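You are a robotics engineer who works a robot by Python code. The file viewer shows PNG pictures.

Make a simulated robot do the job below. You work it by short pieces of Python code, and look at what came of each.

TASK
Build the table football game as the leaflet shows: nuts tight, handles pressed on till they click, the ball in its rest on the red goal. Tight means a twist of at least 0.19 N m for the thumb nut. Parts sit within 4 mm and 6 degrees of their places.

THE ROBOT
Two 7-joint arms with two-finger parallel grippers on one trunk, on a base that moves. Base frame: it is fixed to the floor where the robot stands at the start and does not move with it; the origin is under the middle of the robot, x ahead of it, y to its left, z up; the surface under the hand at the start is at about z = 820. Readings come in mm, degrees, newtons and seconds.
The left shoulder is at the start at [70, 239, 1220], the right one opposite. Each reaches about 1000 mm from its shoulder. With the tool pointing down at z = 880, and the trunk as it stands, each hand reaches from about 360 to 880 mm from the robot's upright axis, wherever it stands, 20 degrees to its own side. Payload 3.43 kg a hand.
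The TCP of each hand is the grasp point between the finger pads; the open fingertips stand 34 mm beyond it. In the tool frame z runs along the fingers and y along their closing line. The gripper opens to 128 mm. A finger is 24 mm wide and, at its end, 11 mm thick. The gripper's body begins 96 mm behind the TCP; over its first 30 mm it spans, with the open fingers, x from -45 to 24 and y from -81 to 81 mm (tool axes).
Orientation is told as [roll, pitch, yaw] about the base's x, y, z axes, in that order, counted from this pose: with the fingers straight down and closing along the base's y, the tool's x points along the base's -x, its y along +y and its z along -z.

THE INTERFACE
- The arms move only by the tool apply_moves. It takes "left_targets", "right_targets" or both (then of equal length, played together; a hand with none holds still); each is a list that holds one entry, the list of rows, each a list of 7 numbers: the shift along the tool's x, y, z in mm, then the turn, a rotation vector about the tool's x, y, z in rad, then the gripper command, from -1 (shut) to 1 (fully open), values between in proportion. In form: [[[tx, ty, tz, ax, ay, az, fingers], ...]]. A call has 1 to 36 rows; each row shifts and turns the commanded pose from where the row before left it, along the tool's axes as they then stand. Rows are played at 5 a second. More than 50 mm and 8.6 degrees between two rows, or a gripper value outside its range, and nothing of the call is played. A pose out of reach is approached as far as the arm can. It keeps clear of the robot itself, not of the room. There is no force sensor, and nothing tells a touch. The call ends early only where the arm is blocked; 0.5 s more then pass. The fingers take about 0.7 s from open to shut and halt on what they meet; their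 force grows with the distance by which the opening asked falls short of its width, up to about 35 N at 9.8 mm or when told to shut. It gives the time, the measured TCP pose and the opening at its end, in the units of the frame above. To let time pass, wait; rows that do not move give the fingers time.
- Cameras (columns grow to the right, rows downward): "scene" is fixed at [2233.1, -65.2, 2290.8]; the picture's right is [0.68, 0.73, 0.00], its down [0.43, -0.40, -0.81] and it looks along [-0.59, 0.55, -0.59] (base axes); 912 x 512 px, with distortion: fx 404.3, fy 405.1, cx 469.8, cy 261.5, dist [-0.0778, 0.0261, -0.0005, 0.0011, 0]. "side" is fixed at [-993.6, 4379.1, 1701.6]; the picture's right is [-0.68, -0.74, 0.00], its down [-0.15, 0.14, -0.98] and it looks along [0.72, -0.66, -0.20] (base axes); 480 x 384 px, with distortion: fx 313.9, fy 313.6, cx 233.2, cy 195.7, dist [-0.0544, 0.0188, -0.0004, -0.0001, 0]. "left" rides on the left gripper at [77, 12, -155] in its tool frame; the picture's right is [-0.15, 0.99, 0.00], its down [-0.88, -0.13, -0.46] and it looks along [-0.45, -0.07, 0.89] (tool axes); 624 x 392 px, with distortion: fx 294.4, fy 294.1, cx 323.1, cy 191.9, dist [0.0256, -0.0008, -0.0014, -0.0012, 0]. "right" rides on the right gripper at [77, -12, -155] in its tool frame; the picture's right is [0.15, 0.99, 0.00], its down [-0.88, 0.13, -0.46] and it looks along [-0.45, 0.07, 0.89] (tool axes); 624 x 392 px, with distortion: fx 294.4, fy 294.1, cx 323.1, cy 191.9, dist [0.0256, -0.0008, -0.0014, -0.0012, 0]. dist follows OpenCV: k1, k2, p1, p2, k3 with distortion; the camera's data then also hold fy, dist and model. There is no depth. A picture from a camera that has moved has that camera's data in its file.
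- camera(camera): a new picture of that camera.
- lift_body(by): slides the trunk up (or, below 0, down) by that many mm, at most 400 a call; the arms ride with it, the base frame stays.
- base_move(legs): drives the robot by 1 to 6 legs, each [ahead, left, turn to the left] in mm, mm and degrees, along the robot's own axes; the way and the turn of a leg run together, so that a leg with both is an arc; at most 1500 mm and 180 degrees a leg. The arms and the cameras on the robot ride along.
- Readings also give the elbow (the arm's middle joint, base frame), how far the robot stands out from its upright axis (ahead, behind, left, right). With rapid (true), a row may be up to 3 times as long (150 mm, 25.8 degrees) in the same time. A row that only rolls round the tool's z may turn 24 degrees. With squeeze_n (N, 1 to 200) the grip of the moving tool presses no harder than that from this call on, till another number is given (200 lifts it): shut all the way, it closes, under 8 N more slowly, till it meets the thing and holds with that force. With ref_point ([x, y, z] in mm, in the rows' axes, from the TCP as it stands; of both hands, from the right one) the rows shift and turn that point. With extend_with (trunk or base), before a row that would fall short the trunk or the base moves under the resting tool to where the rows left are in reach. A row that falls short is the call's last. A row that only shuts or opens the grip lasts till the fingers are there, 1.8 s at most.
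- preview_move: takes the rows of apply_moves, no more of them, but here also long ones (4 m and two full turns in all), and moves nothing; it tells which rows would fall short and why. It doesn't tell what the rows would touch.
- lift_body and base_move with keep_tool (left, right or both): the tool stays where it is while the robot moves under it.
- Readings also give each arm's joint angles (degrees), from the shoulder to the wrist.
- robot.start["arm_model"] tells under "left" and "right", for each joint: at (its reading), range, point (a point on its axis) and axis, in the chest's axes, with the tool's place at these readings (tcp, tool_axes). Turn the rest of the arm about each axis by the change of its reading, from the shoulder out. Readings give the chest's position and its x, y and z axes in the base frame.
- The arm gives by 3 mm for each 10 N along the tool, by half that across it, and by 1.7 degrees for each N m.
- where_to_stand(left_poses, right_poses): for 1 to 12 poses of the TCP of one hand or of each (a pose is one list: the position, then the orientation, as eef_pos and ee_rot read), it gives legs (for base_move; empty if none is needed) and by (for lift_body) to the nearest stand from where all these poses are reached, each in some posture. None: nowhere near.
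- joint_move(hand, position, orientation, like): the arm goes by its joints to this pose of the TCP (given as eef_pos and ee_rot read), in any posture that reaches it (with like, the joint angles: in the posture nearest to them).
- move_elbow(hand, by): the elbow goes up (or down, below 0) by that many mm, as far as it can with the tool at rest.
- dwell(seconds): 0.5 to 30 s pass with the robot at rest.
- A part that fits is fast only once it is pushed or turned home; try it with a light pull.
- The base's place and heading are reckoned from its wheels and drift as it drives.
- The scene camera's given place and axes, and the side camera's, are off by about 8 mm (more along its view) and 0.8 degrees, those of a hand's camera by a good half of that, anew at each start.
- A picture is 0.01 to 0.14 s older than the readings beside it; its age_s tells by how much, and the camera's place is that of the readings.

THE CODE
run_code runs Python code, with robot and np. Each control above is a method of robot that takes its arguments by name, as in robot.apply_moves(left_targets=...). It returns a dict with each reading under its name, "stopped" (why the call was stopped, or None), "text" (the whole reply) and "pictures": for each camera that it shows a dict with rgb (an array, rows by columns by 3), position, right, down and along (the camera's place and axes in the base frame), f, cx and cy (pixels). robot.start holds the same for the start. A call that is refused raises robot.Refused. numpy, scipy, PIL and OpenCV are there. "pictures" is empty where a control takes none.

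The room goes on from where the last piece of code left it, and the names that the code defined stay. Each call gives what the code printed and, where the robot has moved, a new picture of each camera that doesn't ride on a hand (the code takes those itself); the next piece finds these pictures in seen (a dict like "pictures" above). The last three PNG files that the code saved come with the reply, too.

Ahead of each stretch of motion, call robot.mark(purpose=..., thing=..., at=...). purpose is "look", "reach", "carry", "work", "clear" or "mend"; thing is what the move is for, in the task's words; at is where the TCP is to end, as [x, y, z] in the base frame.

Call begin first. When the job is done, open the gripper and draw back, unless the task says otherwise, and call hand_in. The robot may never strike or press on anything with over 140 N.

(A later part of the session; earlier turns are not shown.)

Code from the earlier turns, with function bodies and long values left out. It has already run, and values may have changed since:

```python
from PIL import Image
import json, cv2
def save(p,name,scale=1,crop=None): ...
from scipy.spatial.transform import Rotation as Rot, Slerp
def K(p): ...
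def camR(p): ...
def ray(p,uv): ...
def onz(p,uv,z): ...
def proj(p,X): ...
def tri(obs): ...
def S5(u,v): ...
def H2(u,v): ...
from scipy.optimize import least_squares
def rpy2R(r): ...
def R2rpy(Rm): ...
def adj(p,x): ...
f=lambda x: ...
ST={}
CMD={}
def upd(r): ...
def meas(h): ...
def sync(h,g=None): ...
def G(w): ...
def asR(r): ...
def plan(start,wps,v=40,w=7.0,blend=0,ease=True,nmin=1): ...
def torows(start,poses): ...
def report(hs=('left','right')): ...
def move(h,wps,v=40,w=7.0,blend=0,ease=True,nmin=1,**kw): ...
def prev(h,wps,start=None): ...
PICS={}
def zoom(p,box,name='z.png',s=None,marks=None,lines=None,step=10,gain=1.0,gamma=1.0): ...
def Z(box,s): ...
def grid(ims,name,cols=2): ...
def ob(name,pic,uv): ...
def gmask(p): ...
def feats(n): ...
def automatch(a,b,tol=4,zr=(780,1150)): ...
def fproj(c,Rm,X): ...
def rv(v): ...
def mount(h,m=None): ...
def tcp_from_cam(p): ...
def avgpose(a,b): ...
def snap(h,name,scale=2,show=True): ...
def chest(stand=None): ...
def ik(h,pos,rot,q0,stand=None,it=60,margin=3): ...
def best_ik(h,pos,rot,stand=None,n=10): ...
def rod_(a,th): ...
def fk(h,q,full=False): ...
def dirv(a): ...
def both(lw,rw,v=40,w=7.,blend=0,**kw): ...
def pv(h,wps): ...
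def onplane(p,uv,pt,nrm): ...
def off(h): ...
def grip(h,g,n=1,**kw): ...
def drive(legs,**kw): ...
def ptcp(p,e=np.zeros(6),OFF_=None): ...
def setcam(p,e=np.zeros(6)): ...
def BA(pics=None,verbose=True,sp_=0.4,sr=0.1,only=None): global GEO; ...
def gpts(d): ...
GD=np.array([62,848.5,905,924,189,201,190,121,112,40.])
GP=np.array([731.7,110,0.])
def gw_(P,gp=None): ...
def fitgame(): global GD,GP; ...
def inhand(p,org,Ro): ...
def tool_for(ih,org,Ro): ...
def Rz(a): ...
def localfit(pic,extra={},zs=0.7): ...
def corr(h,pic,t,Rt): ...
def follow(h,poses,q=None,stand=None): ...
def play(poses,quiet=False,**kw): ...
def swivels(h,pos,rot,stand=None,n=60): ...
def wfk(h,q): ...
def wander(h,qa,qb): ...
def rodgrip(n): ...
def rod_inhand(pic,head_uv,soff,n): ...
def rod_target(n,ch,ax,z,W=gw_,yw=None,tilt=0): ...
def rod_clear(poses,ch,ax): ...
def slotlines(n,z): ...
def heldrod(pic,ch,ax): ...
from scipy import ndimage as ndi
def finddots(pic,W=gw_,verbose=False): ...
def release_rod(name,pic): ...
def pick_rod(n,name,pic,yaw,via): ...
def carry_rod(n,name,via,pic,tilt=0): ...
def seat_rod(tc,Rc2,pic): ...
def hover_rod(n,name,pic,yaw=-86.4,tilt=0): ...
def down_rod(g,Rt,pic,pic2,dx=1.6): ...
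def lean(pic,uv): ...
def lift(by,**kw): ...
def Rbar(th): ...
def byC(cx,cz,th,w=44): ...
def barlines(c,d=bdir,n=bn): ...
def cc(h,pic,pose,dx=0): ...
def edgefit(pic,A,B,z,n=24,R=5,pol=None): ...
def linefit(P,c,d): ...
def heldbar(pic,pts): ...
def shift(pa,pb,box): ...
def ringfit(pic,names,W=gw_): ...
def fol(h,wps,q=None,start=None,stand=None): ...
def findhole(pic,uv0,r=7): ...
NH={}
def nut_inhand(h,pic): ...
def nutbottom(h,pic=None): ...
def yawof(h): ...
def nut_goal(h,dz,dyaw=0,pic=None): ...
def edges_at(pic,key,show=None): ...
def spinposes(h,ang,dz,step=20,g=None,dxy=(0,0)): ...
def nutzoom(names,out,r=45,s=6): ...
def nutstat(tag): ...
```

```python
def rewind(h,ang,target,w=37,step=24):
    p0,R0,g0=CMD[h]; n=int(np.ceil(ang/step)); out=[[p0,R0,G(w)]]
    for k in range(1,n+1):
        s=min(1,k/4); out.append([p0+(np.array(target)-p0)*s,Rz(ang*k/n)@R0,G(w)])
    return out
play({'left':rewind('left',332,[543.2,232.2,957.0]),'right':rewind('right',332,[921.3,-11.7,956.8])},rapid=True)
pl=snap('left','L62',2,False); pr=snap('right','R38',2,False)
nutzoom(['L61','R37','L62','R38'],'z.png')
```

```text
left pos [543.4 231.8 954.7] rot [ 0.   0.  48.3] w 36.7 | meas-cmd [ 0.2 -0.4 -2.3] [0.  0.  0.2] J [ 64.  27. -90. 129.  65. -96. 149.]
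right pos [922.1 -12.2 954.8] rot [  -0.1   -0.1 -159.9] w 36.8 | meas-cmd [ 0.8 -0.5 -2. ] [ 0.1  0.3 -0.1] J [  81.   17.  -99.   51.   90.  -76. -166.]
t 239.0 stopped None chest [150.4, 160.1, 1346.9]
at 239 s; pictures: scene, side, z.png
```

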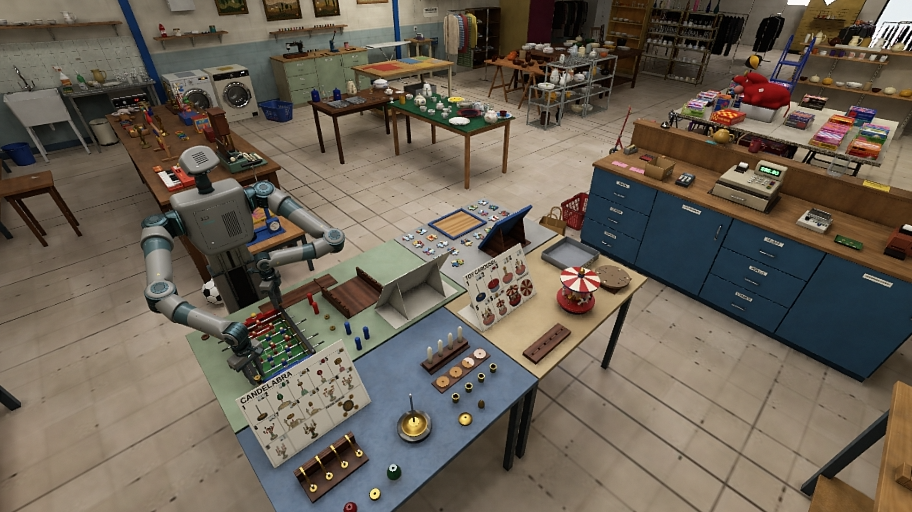

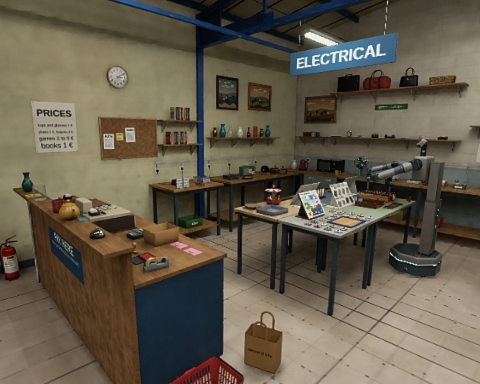

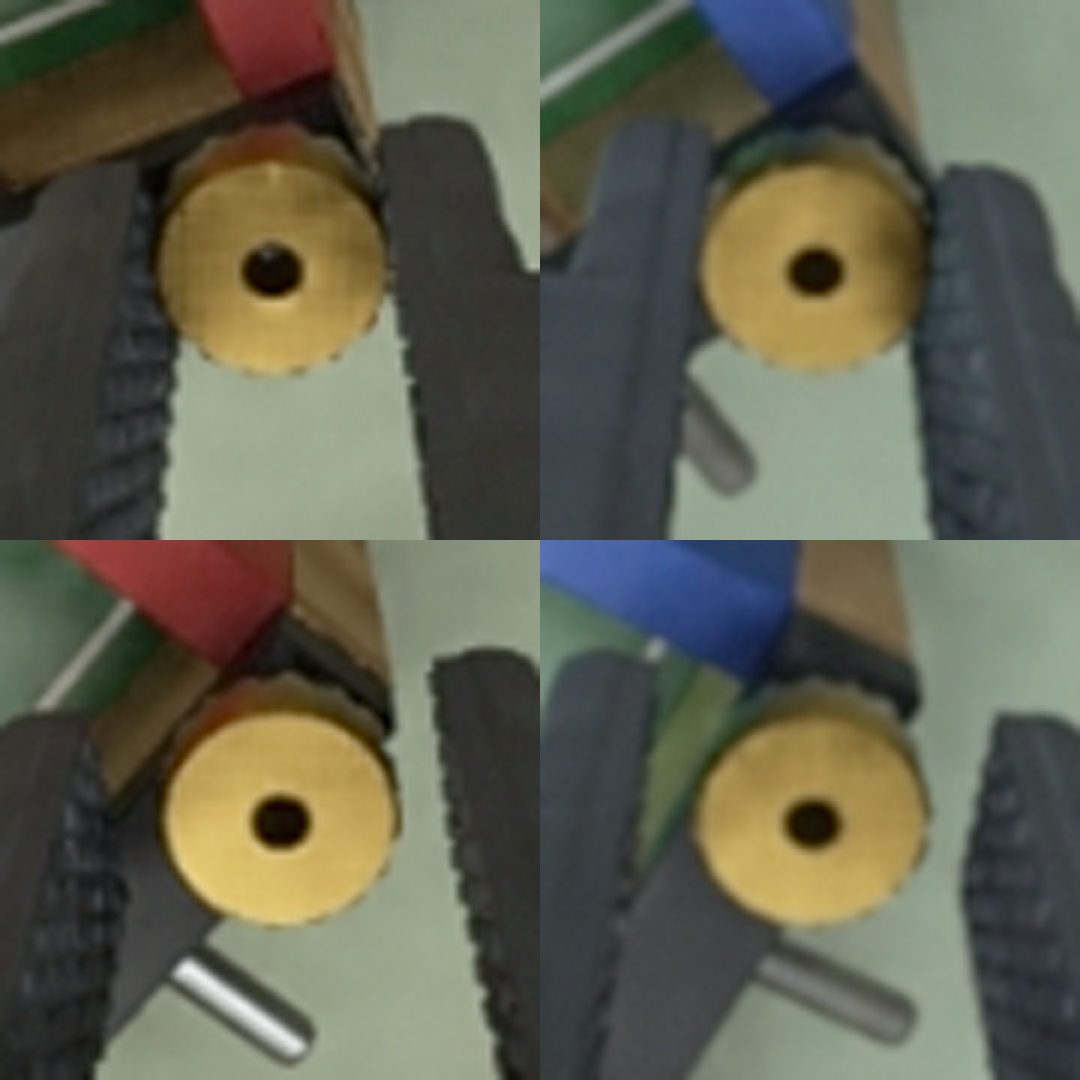

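```python
for h in NH: NH[h]=np.array([0.,0.,21.])
play({h:[[CMD[h][0],CMD[h][1],-1.0]] for h in('left','right')})
pl=snap('left','L63',2,False); pr=snap('right','R39',2,False)
def nutfit(pic):
    """nut top centre in tool frame from hole pixel + apparent size"""
    p=PICS[pic]; t0,Rt0=p['T']; uv=findhole(pic,proj(p,t0+Rt0@[0,0,22.]),8)
    im=p['rgb'].astype(float); yel=(im[...,0]+im[...,1])/2-im[...,2]*0.9
    def score(z):
        c=onz(p,uv,z); th=np.radians(np.r_[np.arange(0,360,5.)]); C=np.c_[np.cos(th),np.sin(th),0*th]
        a=proj(p,c+C*11.6); b=proj(p,c+C*12.6)
        f=lambda g:ndi.map_coordinates(yel,[g[:,1],g[:,0]],order=3)
        return np.clip(f(a)-f(b),0,None).mean()
    zs=np.arange(t0[2]-32,t0[2]-12,0.1); sc=np.array([score(z) for z in zs]); z=(zs*np.clip(sc-sc.max()*.9,0,None)).sum()/np.clip(sc-sc.max()*.9,0,None).sum()
    X=onz(p,uv,z); return uv,X,Rt0.T@(X-t0)
for n in ['L58','L59','L60','L61','L62','L63','R34','R35','R36','R37','R38','R39']:
    uv,X,v=nutfit(n); print(n,uv.round(2),X.round(2),v.round(2))
```

```text
left pos [542.9 232.3 954.6] rot [ 0.   0.1 47.8] w 24.7 | meas-cmd [-0.3  0.1 -2.4] [-0.1  0.1 -0.3] J [ 64.  27. -90. 129.  65. -96. 149.]
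right pos [922.2 -12.1 954.8] rot [  -0.1    0.  -160.3] w 24.5 | meas-cmd [ 0.9 -0.4 -2. ] [ 0.2  0.2 -0.5] J [  81.   17.  -99.   51.   90.  -76. -165.]
t 239.9 stopped None chest [150.6, 160.2, 1346.9]
L58 [319.3 172.1] [542.1 230.3 937.5] [ 2.2 -0.3 20. ]
L59 [319.8 172.6] [543.7 231.2 936.2] [ 1.3 -0.1 21.1]
L60 [319.9 171.5] [543.1 228.7 939.2] [ 3.4  0.2 18.1]
L61 [319.6 172.2] [542.9 230.7 934.2] [ 1.2 -0.3 22. ]
L62 [321.4 174.5] [542.5 231.8 934.2] [-0.1  0.7 21. ]
L63 [320.2 174.4] [543.1 231.4 935.4] [ 0.3 -0.1 20.6]
R34 [326.9 180.8] [924.3 -10.4 941.7] [ 3.6 -0.9 16.8]
R35 [327.8 181.4] [922.2 -13.1 939. ] [ 2.6 -0.2 18.1]
R36 [327.5 181.9] [921.3 -10.9 935.7] [ 1.2 -0.1 20.6]
R37 [327.9 181.7] [922.  -10.4 936.9] [ 2.1  0.  19.1]
R38 [327.1 183.8] [921.8 -11.3 936.2] [ 0.7 -0.3 18.8]
R39 [327.3 184.1] [922.4 -11.1 937.3] [ 1.1 -0.2 17.5]
at 240 s; pictures: scene, side
```

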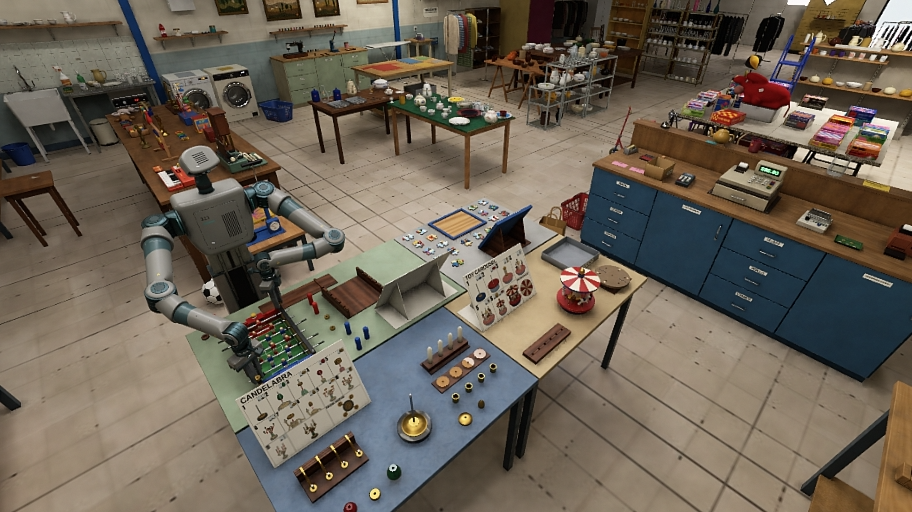

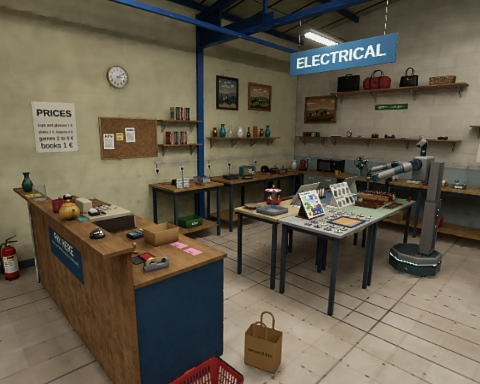

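```python
NH['left']=np.array([0.2,-0.1,21.]); NH['right']=np.array([-0.2,0,21.])
def stroke(h,ang,z0,z1,step=22):
    """turn; commanded height goes to z0 in the first two rows, then on to z1"""
    ps=spinposes(h,ang,0,step); n=len(ps); zc=CMD[h][0][2]
    for k,p in enumerate(ps,1):
        z=z0+(z1-z0)*k/n; p[0][2]=zc+(z-zc)*min(1,k/2)
    return ps
play({'left':stroke('left',328,954.2,952.5),'right':stroke('right',330,954.2,952.5)},rapid=True)
pl=snap('left','L64',2,False); pr=snap('right','R40',2,False)
nutstat(('63','39'));nutstat(('64','40'))
nutzoom(['L61','R37','L64','R40'],'z.png')
```

```text
left pos [543.9 231.7 954.6] rot [ 0.  -0.2 80.1] w 24.7 | meas-cmd [ 0.8 -0.5  2.1] [ 0.2 -0.  -0. ] J [ 101.   13. -133.  129.   71.  -52. -162.]
right pos [921.8 -12.5 954.8] rot [   0.2    0.1 -130.4] w 24.5 | meas-cmd [ 0.6 -0.9  2.3] [-0.1 -0.1 -0.6] J [  83.   16. -104.   50.   95.  -73.  165.]
t 243.4 stopped None chest [150.7, 162.1, 1347.0]
left L63 nut top [543.1 231.4 934.9] tcp z 955.94
right R39 nut top [921.3 -11.7 933.8] tcp z 954.79
left L64 nut top [543.  230.6 934.1] tcp z 955.06
right R40 nut top [921.1 -11.9 933.6] tcp z 954.57
at 243 s; pictures: scene, side, z.png
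```

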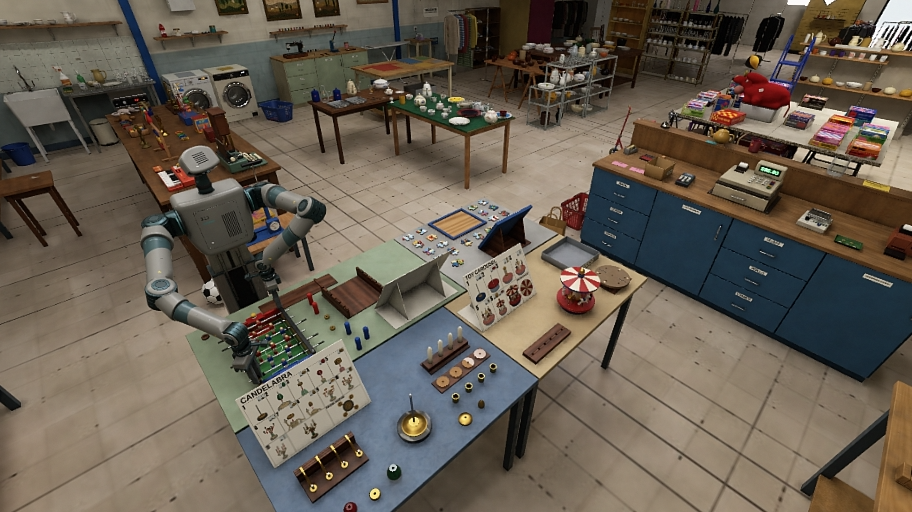

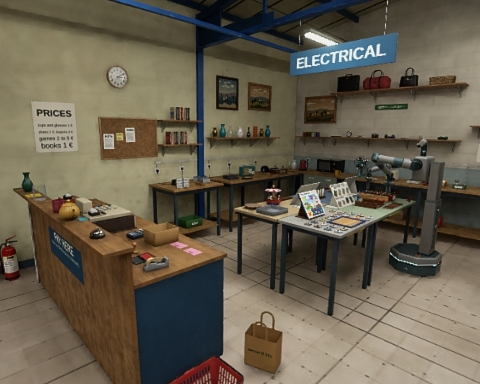

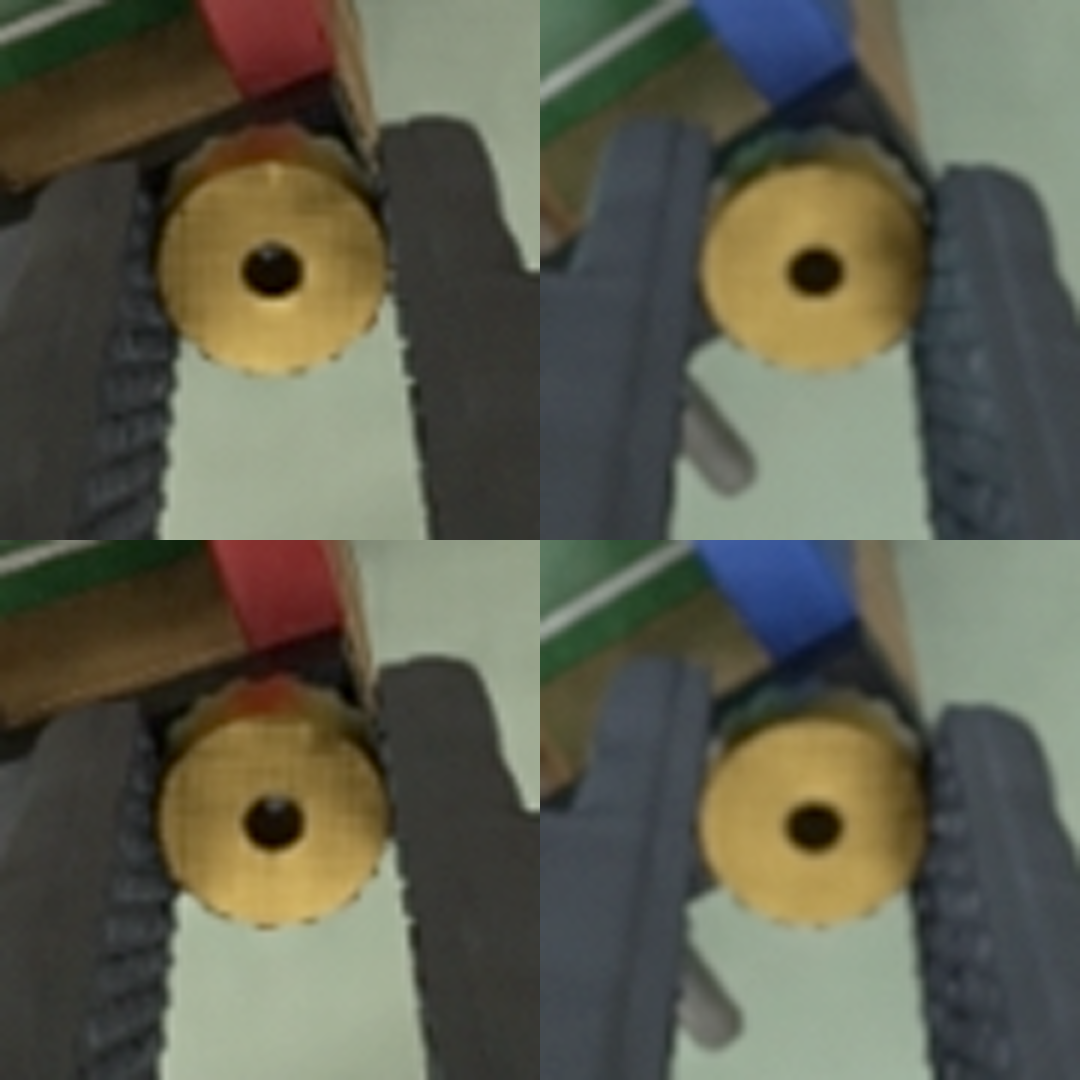

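```python
def nutz2(names,out,r=24,s=8,cols=3):
    ims=[]
    for nme in names:
        p=PICS[nme]; t0,Rt0=p['T']; u=findhole(nme,proj(p,t0+Rt0@np.array([0,0,22.])),8)
        Mx=np.array([[s,0,r*s-s*u[0]],[0,s,(r+4)*s-s*u[1]]],float)
        im=cv2.warpAffine(p['rgb'],Mx,(2*r*s,2*r*s),flags=cv2.INTER_LANCZOS4)
        im=(255*(im/255.)**0.6).astype(np.uint8); cv2.putText(im,nme,(5,20),0,0.7,(255,255,255),2); ims.append(im)
    while len(ims)%cols: ims.append(ims[0]*0)
    Image.fromarray(np.vstack([np.hstack(ims[i:i+cols]) for i in range(0,len(ims),cols)])).save(out)
nutz2(['L58','L59','L60','L61','L62','L63','L64'],'a.png',cols=4)
nutz2(['R34','R35','R36','R37','R38','R39','R40'],'b.png',cols=4)
```

```text
at 243 s; pictures: a.png, b.png
```

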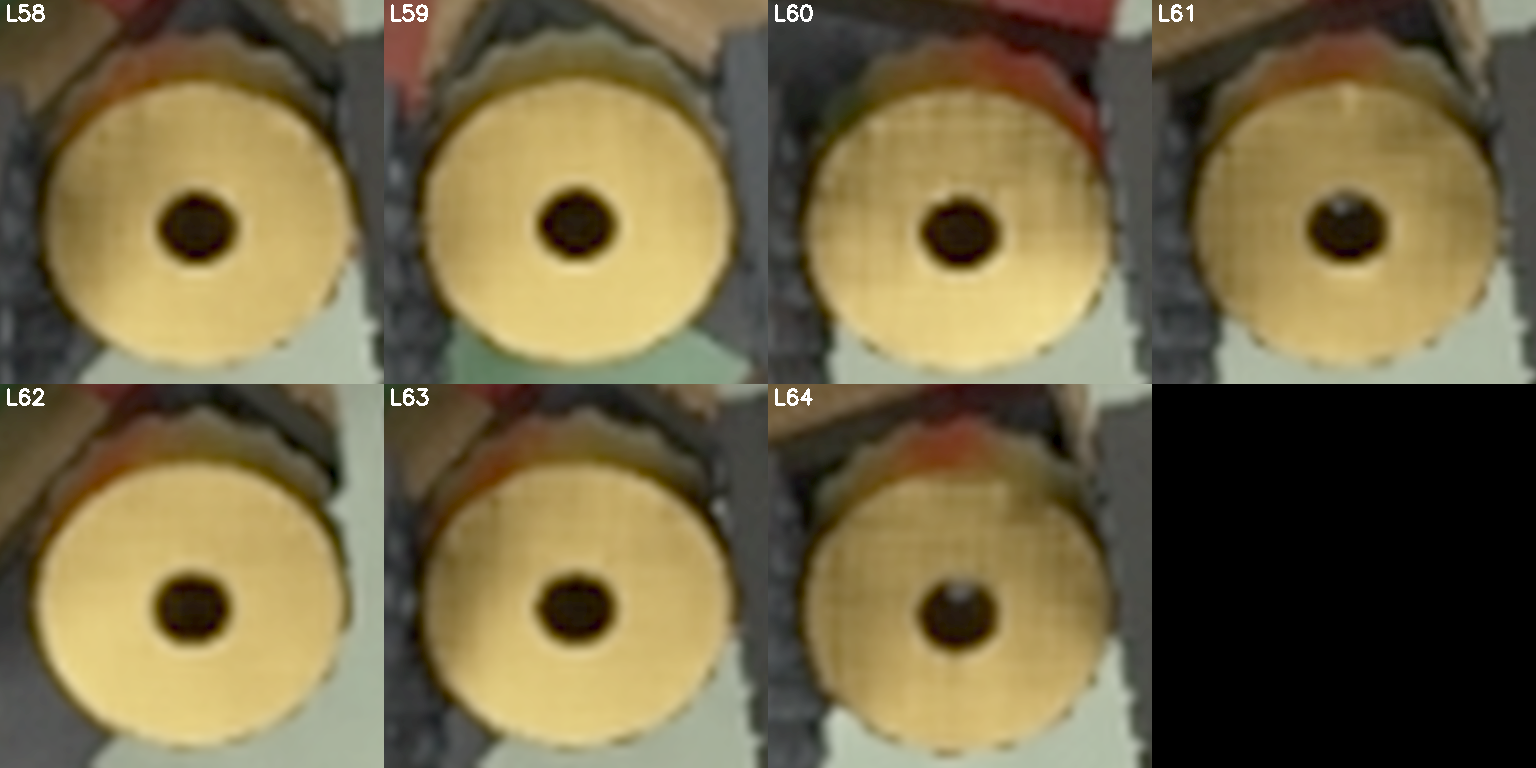

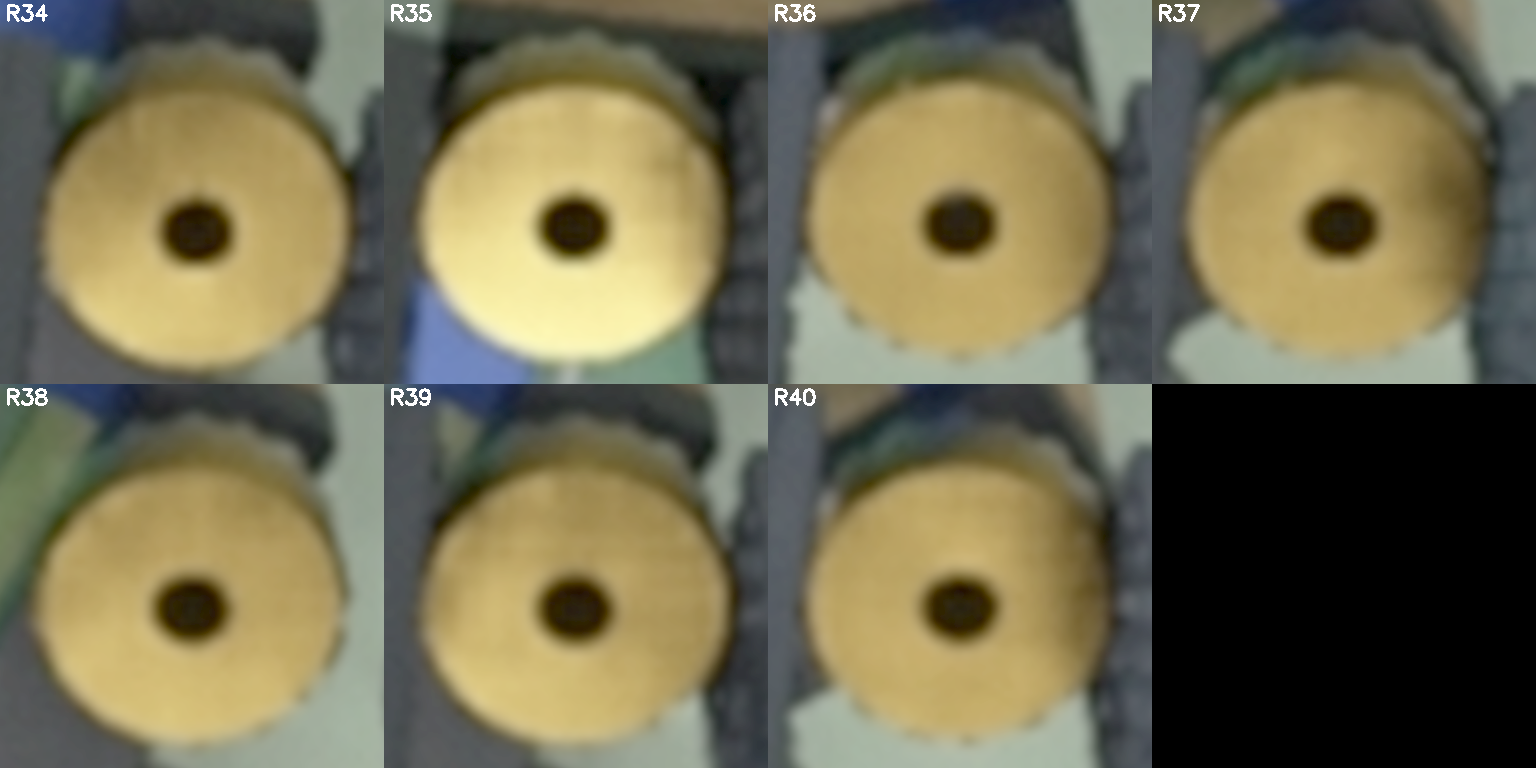

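```python
save(PICS['L61'],'a.png',2); save(PICS['L64'],'b.png',2); save(PICS['R37'],'c.png',2)
```

```text
at 243 s; pictures: a.png, b.png, c.png
```

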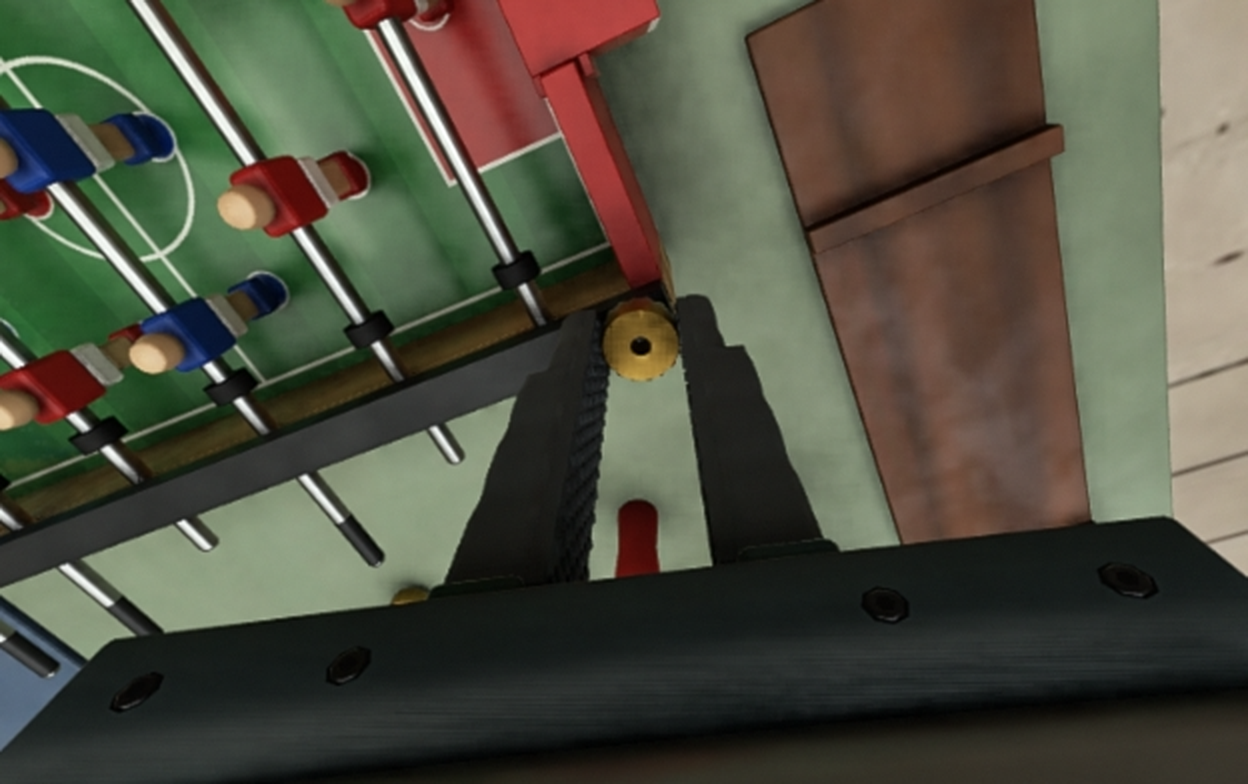

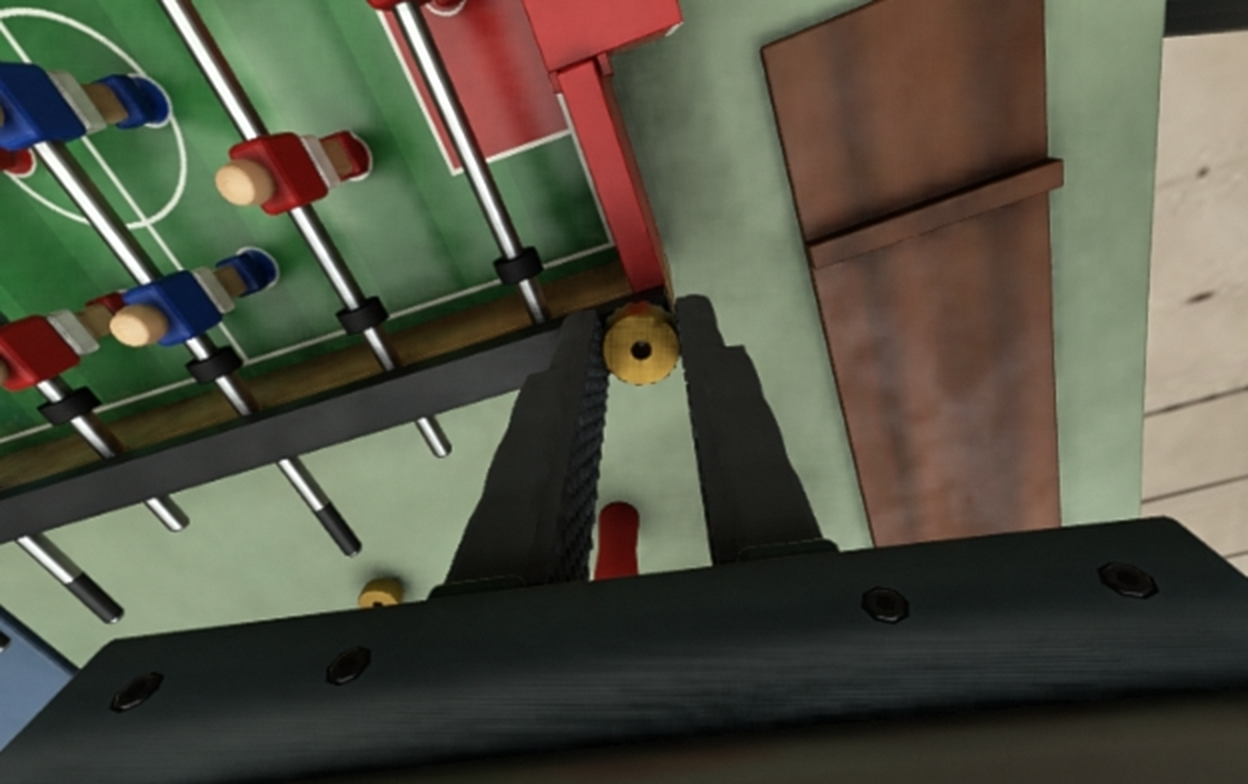

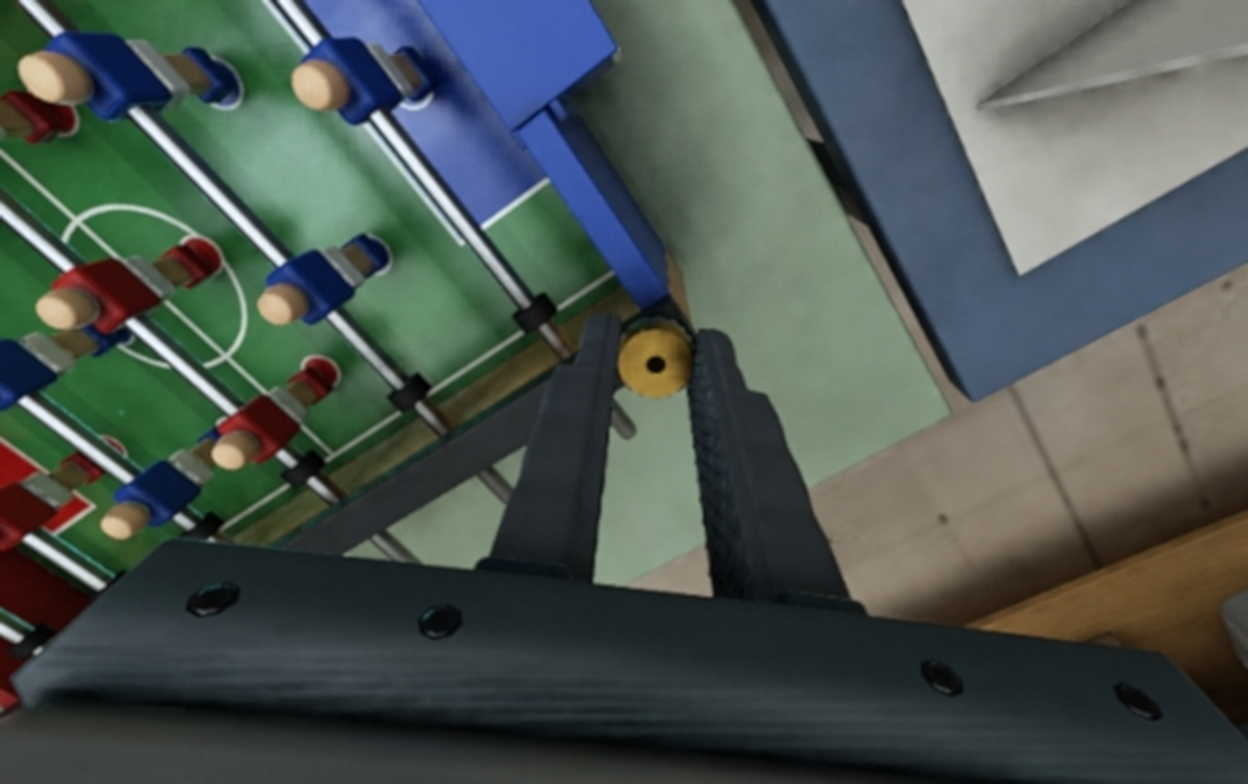

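```python
import copy
def patchtrack(A,B,X,r=7,sr=4):
    """find where the horizontal patch round X (seen in A) lies in B; returns uv in B"""
    ua=proj(A,X); g=np.mgrid[-r:r+1,-r:r+1][::-1].reshape(2,-1).T
    W=onz(A,ua+g,X[2]); ub=proj(B,W); c=proj(B,X)
    def samp(p,u): 
        if 'f32' not in p: p['f32']=ndi.gaussian_filter(p['rgb'].astype(np.float32)**0.6,(0.6,0.6,0))
        return np.stack([ndi.map_coordinates(p['f32'][...,k],[u[:,1],u[:,0]],order=1,mode='nearest') for k in range(3)],1)
    a=samp(A,ua+g); a=a-a.mean(0); a/=np.linalg.norm(a)
    def cost(d):
        b=samp(B,ub+d); b=b-b.mean(0); return -(a*b).sum()/np.linalg.norm(b)
    ds=[np.array([i,j],float) for i in np.arange(-sr,sr+.1) for j in np.arange(-sr,sr+.1)]
    d=min(ds,key=cost)
    from scipy.optimize import minimize
    s=minimize(cost,d,method='Nelder-Mead',options=dict(xatol=.01,fatol=1e-6,initial_simplex=[d,d+[.5,0],d+[0,.5]]))
    return c+s.x,-s.fun
def relpose(a,b,pts,verbose=False):
    A=PICS[a]; B=dict(PICS[b]); O=[]
    for uv,z in pts:
        X=onz(A,H2(uv),z); u,q=patchtrack(A,B,X)
        if q>0.85: O.append((X,u))
    R0=camR(B); c0=np.array(B['position'],float)
    def mk(x):
        Q=dict(B); Q['position']=c0+x[:3]; Rn=Rot.from_rotvec(np.radians(x[3:])).as_matrix()@R0; Q['right'],Q['down'],Q['along']=Rn.T; return Q
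    f=lambda x:np.r_[np.concatenate([proj(mk(x),X)-u for X,u in O])/.15,x[:3]/3,x[3:]/.5]
    s=least_squares(f,np.zeros(6),loss='soft_l1')
    if verbose: print(a,b,len(O),'corr',s.x.round(2),'rms',np.sqrt(np.mean((s.fun[:-6]*.15)**2)).round(2))
    return mk(s.x)
print(H2((640,346)))
def nutdrop(a,b,pts):
    A=PICS[a]; B=relpose(a,b,pts,True); t0,Rt0=A['T']
    X=onz(A,findhole(a,proj(A,t0+Rt0@[0,0,22.]),8),934.)
    ub=findhole(b,proj(B,X),8)
    u2,q=patchtrack(A,B,X,r=22)
    for u in (ub,u2):
        d=ray(B,u); o=B['position']; k=((X-o)[:2]@d[:2])/(d[:2]@d[:2]); Y=o+k*d; print('  nut moved',(Y-X).round(2))
ptsL=[((152,258),848),((452,182),848),((262,385),848),((556,135),848),((20,62),848),((190,190),848),((516,270),901),((368,330),901),((232,388),901),((97,436),901),((457,457),901),((377,558),901),((207,543),901),((748,40),823),((812,242),830),((1058,135),830),((540,78),912),((590,58),912),((655,22),905),((637,505),822),((245,208),932),((155,353),932),((1165,385),0)]
nutdrop('L61','L64',ptsL)
ptsR=[((222,360),848),((330,455),848),((77,220),848),((462,243),848),((545,183),848),((535,313),901),((408,393),901),((305,468),901),((628,432),901),((515,130),912),((615,50),905),((555,100),912),((282,303),932),((320,85),932),((55,78),932),((68,308),932),((235,450),932),((1020,272),822),((950,413),820),((972,400),820)]
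nutdrop('R37','R40',ptsR)
```

```text
Traceback (most recent call last):
  File "code106", line 29, in <module>
    print(H2((640,346)))
          ~~^^^^^^^^^^^
TypeError: H2() missing 1 required positional argument: 'v'
at 243 s; pictures: none, as the robot has not moved
```

```python
def relpose(a,b,pts,verbose=False):
    A=PICS[a]; B=dict(PICS[b]); O=[]
    for uv,z in pts:
        X=onz(A,np.array(H2(*uv),float),z); u,q=patchtrack(A,B,X)
        if q>0.85: O.append((X,u))
    R0=camR(B); c0=np.array(B['position'],float)
    def mk(x):
        Q=dict(B); Q['position']=c0+x[:3]; Rn=Rot.from_rotvec(np.radians(x[3:])).as_matrix()@R0; Q['right'],Q['down'],Q['along']=Rn.T; return Q
    f=lambda x:np.r_[np.concatenate([proj(mk(x),X)-u for X,u in O])/.15,x[:3]/3,x[3:]/.5]
    s=least_squares(f,np.zeros(6),loss='soft_l1')
    if verbose: print(a,b,len(O),'corr',s.x.round(2).tolist(),'rms',np.sqrt(np.mean((s.fun[:-6]*.15)**2)).round(2),'cam dz',round(c0[2]+s.x[2]-A['position'][2],2))
    return mk(s.x)
def nutdrop(a,b,pts):
    A=PICS[a]; B=relpose(a,b,pts,True); t0,Rt0=A['T']
    X=onz(A,findhole(a,proj(A,t0+Rt0@[0,0,22.]),8),934.)
    ub=findhole(b,proj(B,X),8)
    u2,q=patchtrack(A,B,X,r=20)
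    for u in (ub,u2):
        d=ray(B,u); o=B['position']; k=((X-o)[:2]@d[:2])/(d[:2]@d[:2]); Y=o+k*d; print('  nut moved',(Y-X).round(2).tolist())
ptsL=[((152,258),848),((452,182),848),((262,385),848),((556,135),848),((20,62),848),((190,190),848),((516,270),901),((368,330),901),((232,388),901),((97,436),901),((457,457),901),((377,558),901),((207,543),901),((748,40),823),((812,242),830),((1058,135),830),((540,78),912),((590,58),912),((655,22),905),((637,505),822),((245,208),932),((155,353),932),((1165,385),0)]
nutdrop('L61','L64',ptsL)
ptsR=[((222,360),848),((330,455),848),((77,220),848),((462,243),848),((545,183),848),((535,313),901),((408,393),901),((305,468),901),((628,432),901),((515,130),912),((615,50),905),((555,100),912),((282,303),932),((320,85),932),((55,78),932),((68,308),932),((235,450),932),((1020,272),822),((950,413),820),((972,400),820)]
nutdrop('R37','R40',ptsR)
```

```text
L61 L64 23 corr [-0.95, 0.19, -0.9, 0.02, -0.12, -0.01] rms 0.65 cam dz -2.18
  nut moved [-0.31, 0.1, -1.68]
  nut moved [-0.27, 0.09, -0.82]
R37 R40 20 corr [-0.01, 0.55, -1.15, 0.06, 0.07, 0.25] rms 0.26 cam dz -2.45
  nut moved [-0.14, 0.08, -0.43]
  nut moved [0.23, -0.13, -0.77]
at 243 s; pictures: none, as the robot has not moved
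```

```python
NCTR={'left':np.array([543.2,232.1]),'right':np.array([921.0,-11.5])}
PN={'left':64,'right':40}
def pic(h):
    PN[h]+=1; n=h[0].upper()+str(PN[h]); snap(h,n,2,False); return n
def yawlag(h,n):
    Rt=PICS[n]['T'][1]; return np.degrees(Rot.from_matrix(Rt@CMD[h][1].T).as_rotvec()[2])
def cycle(hands,ang,up=0.,gw=18.):
    ps={}
    for h in hands:
        ps[h]=rewind(h,ang[h],[*NCTR[h],CMD[h][0][2]+up]); e=ps[h][-1]; ps[h].append([e[0],e[1],G(gw)])
    play(ps,rapid=True,quiet=True)
    a={h:pic(h) for h in hands}; z={h:PICS[a[h]]['T'][0][2] for h in hands}
    for h in hands: NH[h]=np.array([0.,0,23.])
    z0={h:(z[h]-1.5 if up else CMD[h][0][2]) for h in hands}
    play({h:stroke(h,ang[h],z0[h],z0[h]-ang[h]/360) for h in hands},rapid=True,quiet=True)
    b={h:pic(h) for h in hands}; out={}
    for h in hands:
        t=PICS[b[h]]['T'][0]; out[h]=yawlag(h,b[h])
        print(h,a[h],b[h],'z %.1f -> %.1f (cmd %.1f)'%(z[h],t[2],CMD[h][0][2]),'xy',(t-CMD[h][0])[:2].round(1),'lag %.2f -> %.2f'%(0,out[h]),'w',ST[h+'_grip_width'],'J7',round(ST[h+'_joint angles'][6]))
    return a,b,out
names=[]
for k in range(2):
    a,b,lag=cycle(('left','right'),{'left':335,'right':330},up=6.0 if k==0 else 0)
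    names+=[a['left'],b['left'],a['right'],b['right']]
    if max(lag.values())>0.5: break
nutz2(names,'a.png',cols=4)
```

```text
left L65 L66 z 958.8 -> 956.7 (cmd 956.3) xy [-1.2 -1.1] lag 0.00 -> -0.23 w 25.0 J7 -162
right R41 R42 z 957.8 -> 956.9 (cmd 955.3) xy [ 0.3 -0.9] lag 0.00 -> -0.45 w 24.7 J7 165
left L67 L68 z 955.5 -> 954.5 (cmd 955.4) xy [-0.8 -0.5] lag 0.00 -> -0.38 w 24.8 J7 -161
right R43 R44 z 953.0 -> 952.3 (cmd 954.4) xy [-0.6  0.3] lag 0.00 -> -0.62 w 24.8 J7 165
at 260 s; pictures: scene, side, a.png
```

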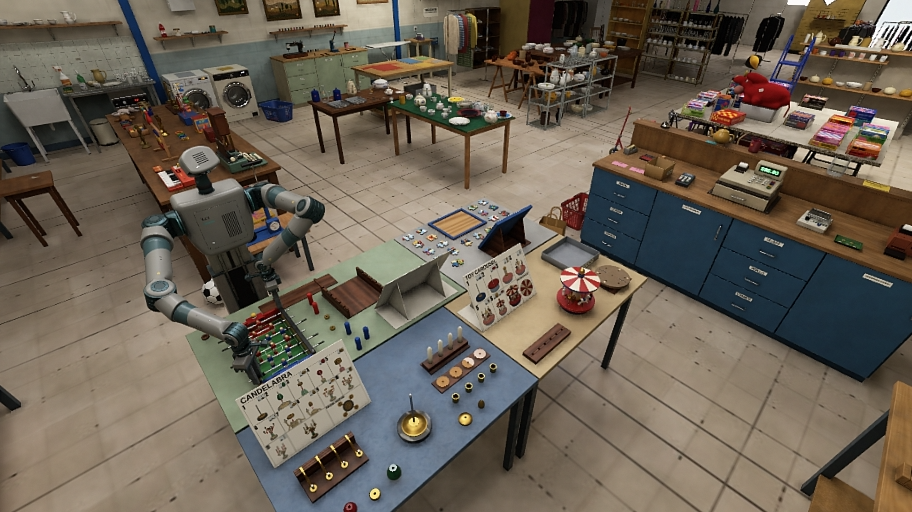

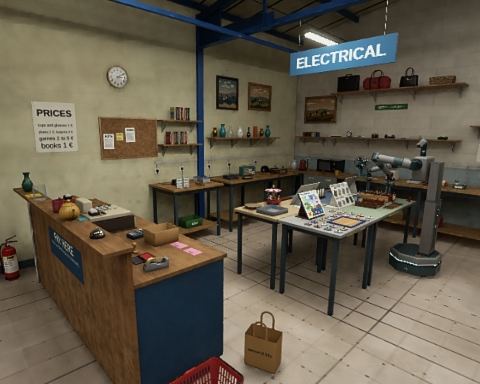

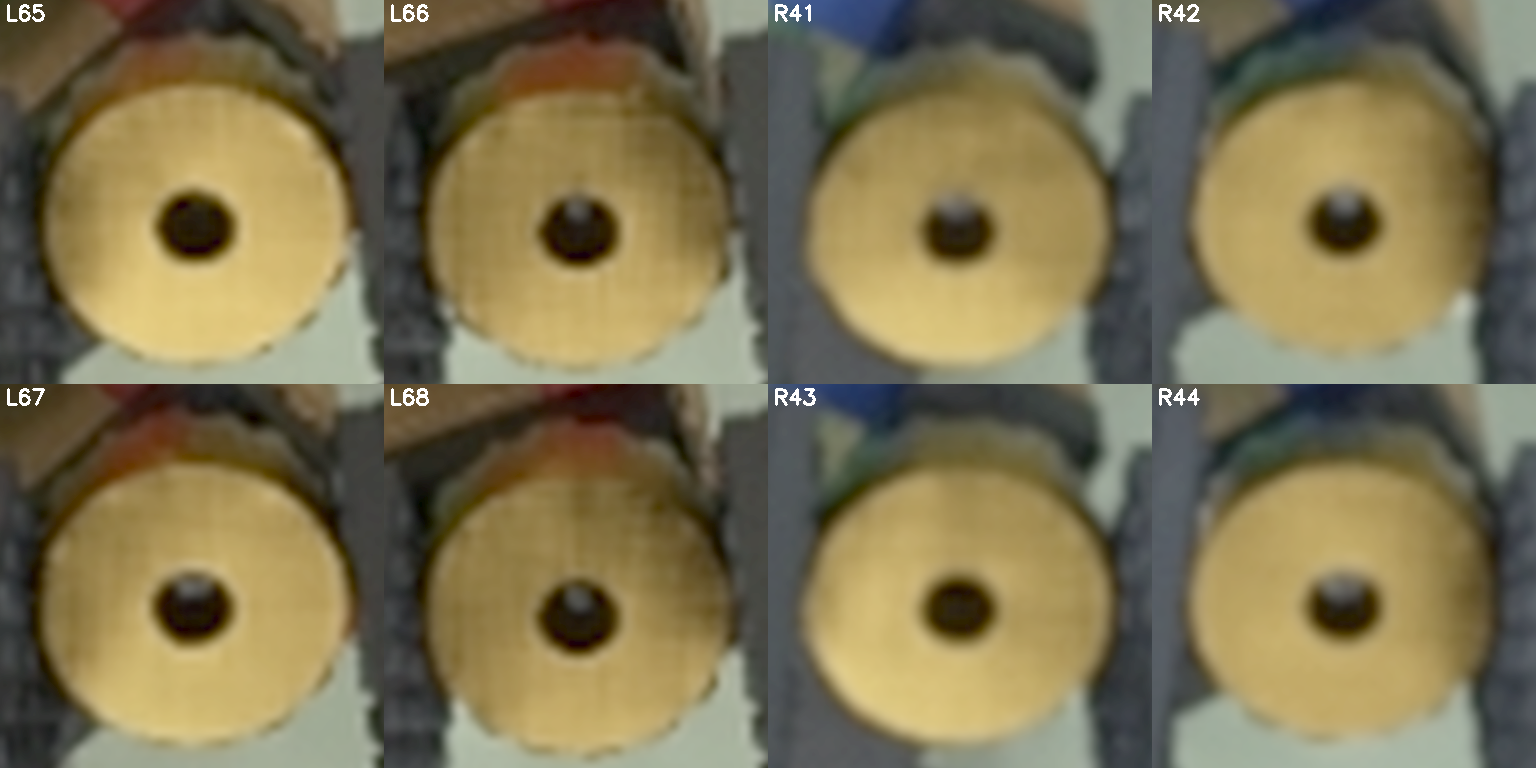

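```python
for b in ('L66','L68'): nutdrop('L61',b,ptsL)
for b in ('R42','R44'): nutdrop('R37',b,ptsR)
for n in ['L61','L64','L66','L68','R37','R40','R42','R44']:
    p=PICS[n]; t0,Rt0=p['T']; print(n,findhole(n,proj(p,t0+Rt0@[0,0,22.]),8).round(2),t0.round(1))
```

```text
L61 L66 23 corr [0.08, 0.14, -1.18, 0.03, -0.1, -0.01] rms 0.59 cam dz -1.08
  nut moved [-0.21, 0.07, -2.65]
  nut moved [-0.17, 0.06, -1.61]
L61 L68 22 corr [-0.08, -0.06, -1.52, -0.01, -0.1, -0.05] rms 0.8 cam dz -3.52
  nut moved [-0.0, 0.0, -3.27]
  nut moved [-0.16, 0.05, -2.55]
R37 R42 20 corr [0.08, 1.1, -0.94, -0.01, 0.1, 0.06] rms 0.31 cam dz 0.3
  nut moved [-0.11, 0.06, -1.49]
  nut moved [0.31, -0.17, -1.46]
R37 R44 20 corr [0.8, -0.38, -0.79, 0.14, 0.06, 0.09] rms 0.25 cam dz -4.29
  nut moved [-0.11, 0.06, -1.96]
  nut moved [0.28, -0.15, -1.92]
L61 [319.6 172.2] [542.8 231.9 956.2]
L64 [320.5 173.8] [543.  230.7 955.1]
L66 [319.7 171.8] [542.  231.  956.7]
L68 [319.8 172.3] [542.4 231.6 954.5]
R37 [327.9 181.7] [920.6 -11.9 956. ]
R40 [327.2 184.4] [921.2 -11.8 954.6]
R42 [327.2 181.9] [921.3 -12.4 956.9]
R44 [327.4 184.7] [920.4 -11.2 952.3]
at 260 s; pictures: none, as the robot has not moved
```

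```python
def cycle(ang,zc,gw=18.,feed=0.9):
    hands=list(ang); ps={}
    for h in hands:
        ps[h]=rewind(h,ang[h],[*NCTR[h],zc[h]]); e=ps[h][-1]; ps[h].append([e[0],e[1],G(gw)])
    play(ps,rapid=True,quiet=True)
    a={h:pic(h) for h in hands}; z={h:PICS[a[h]]['T'][0][2] for h in hands}
    z0={h:min(CMD[h][0][2],z[h]+0.3) for h in hands}
    play({h:stroke(h,ang[h],z0[h],z0[h]-feed*ang[h]/360) for h in hands},rapid=True,quiet=True)
    b={h:pic(h) for h in hands}; out={}
    for h in hands:
        t=PICS[b[h]]['T'][0]; out[h]=yawlag(h,b[h])
        print(h,a[h],b[h],'z %.1f -> %.1f (cmd %.1f)'%(z[h],t[2],CMD[h][0][2]),'xy',(t-CMD[h][0])[:2].round(1),'lag %.2f'%(out[h]),'w',ST[h+'_grip_width'],'J7',round(ST[h+'_joint angles'][6]))
    return a,b,out
names=[]
for k in range(2):
    a,b,lag=cycle({'left':335,'right':330},{'left':955.8-0.8*k,'right':956.8-0.8*k})
    names+=[a['left'],b['left'],a['right'],b['right']]
    nutdrop('L61',b['left'],ptsL); nutdrop('R37',b['right'],ptsR)
    if max(lag.values())>0.1: break
nutz2(names,'a.png',cols=4)
```

```text
left L69 L70 z 954.8 -> 951.6 (cmd 954.3) xy [-5.  -2.8] lag -0.10 w 25.0 J7 -162
right R45 R46 z 953.1 -> 948.9 (cmd 952.6) xy [-1.7 -5.1] lag -0.58 w 17.3 J7 164
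L61 L70 13 corr [-1.03, -3.87, 1.38, 0.28, -0.1, -1.23] rms 2.97 cam dz -3.23
  nut moved [-1.65, 0.56, -1.92]
  nut moved [-2.46, 0.81, -1.36]
R37 R46 3 corr [-0.14, 0.57, 0.17, -0.01, 0.26, 0.25] rms 0.08 cam dz -7.8
  nut moved [0.41, -0.24, -8.96]
  nut moved [0.58, -0.34, 69.26]
left L71 L72 z 952.4 -> 951.3 (cmd 951.9) xy [ 0.1 -1.4] lag -0.70 w 17.4 J7 -163
right R47 R48 z 952.3 -> 946.5 (cmd 951.7) xy [-1.4 -0.6] lag -0.45 w 18.3 J7 165
L61 L72 5 corr [-5.13, -2.18, -1.69, 0.36, -0.93, -0.26] rms 0.56 cam dz -6.48
  nut moved [0.96, -0.4, -3.98]
  nut moved [-1.21, 0.47, -1.65]
R37 R48 3 corr [0.34, 0.85, 0.72, -0.1, 0.08, 0.33] rms 0.02 cam dz -8.89
  nut moved [-2.55, 1.53, -5.84]
  nut moved [-0.52, 0.29, 40.58]
at 276 s; pictures: scene, side, a.png
```

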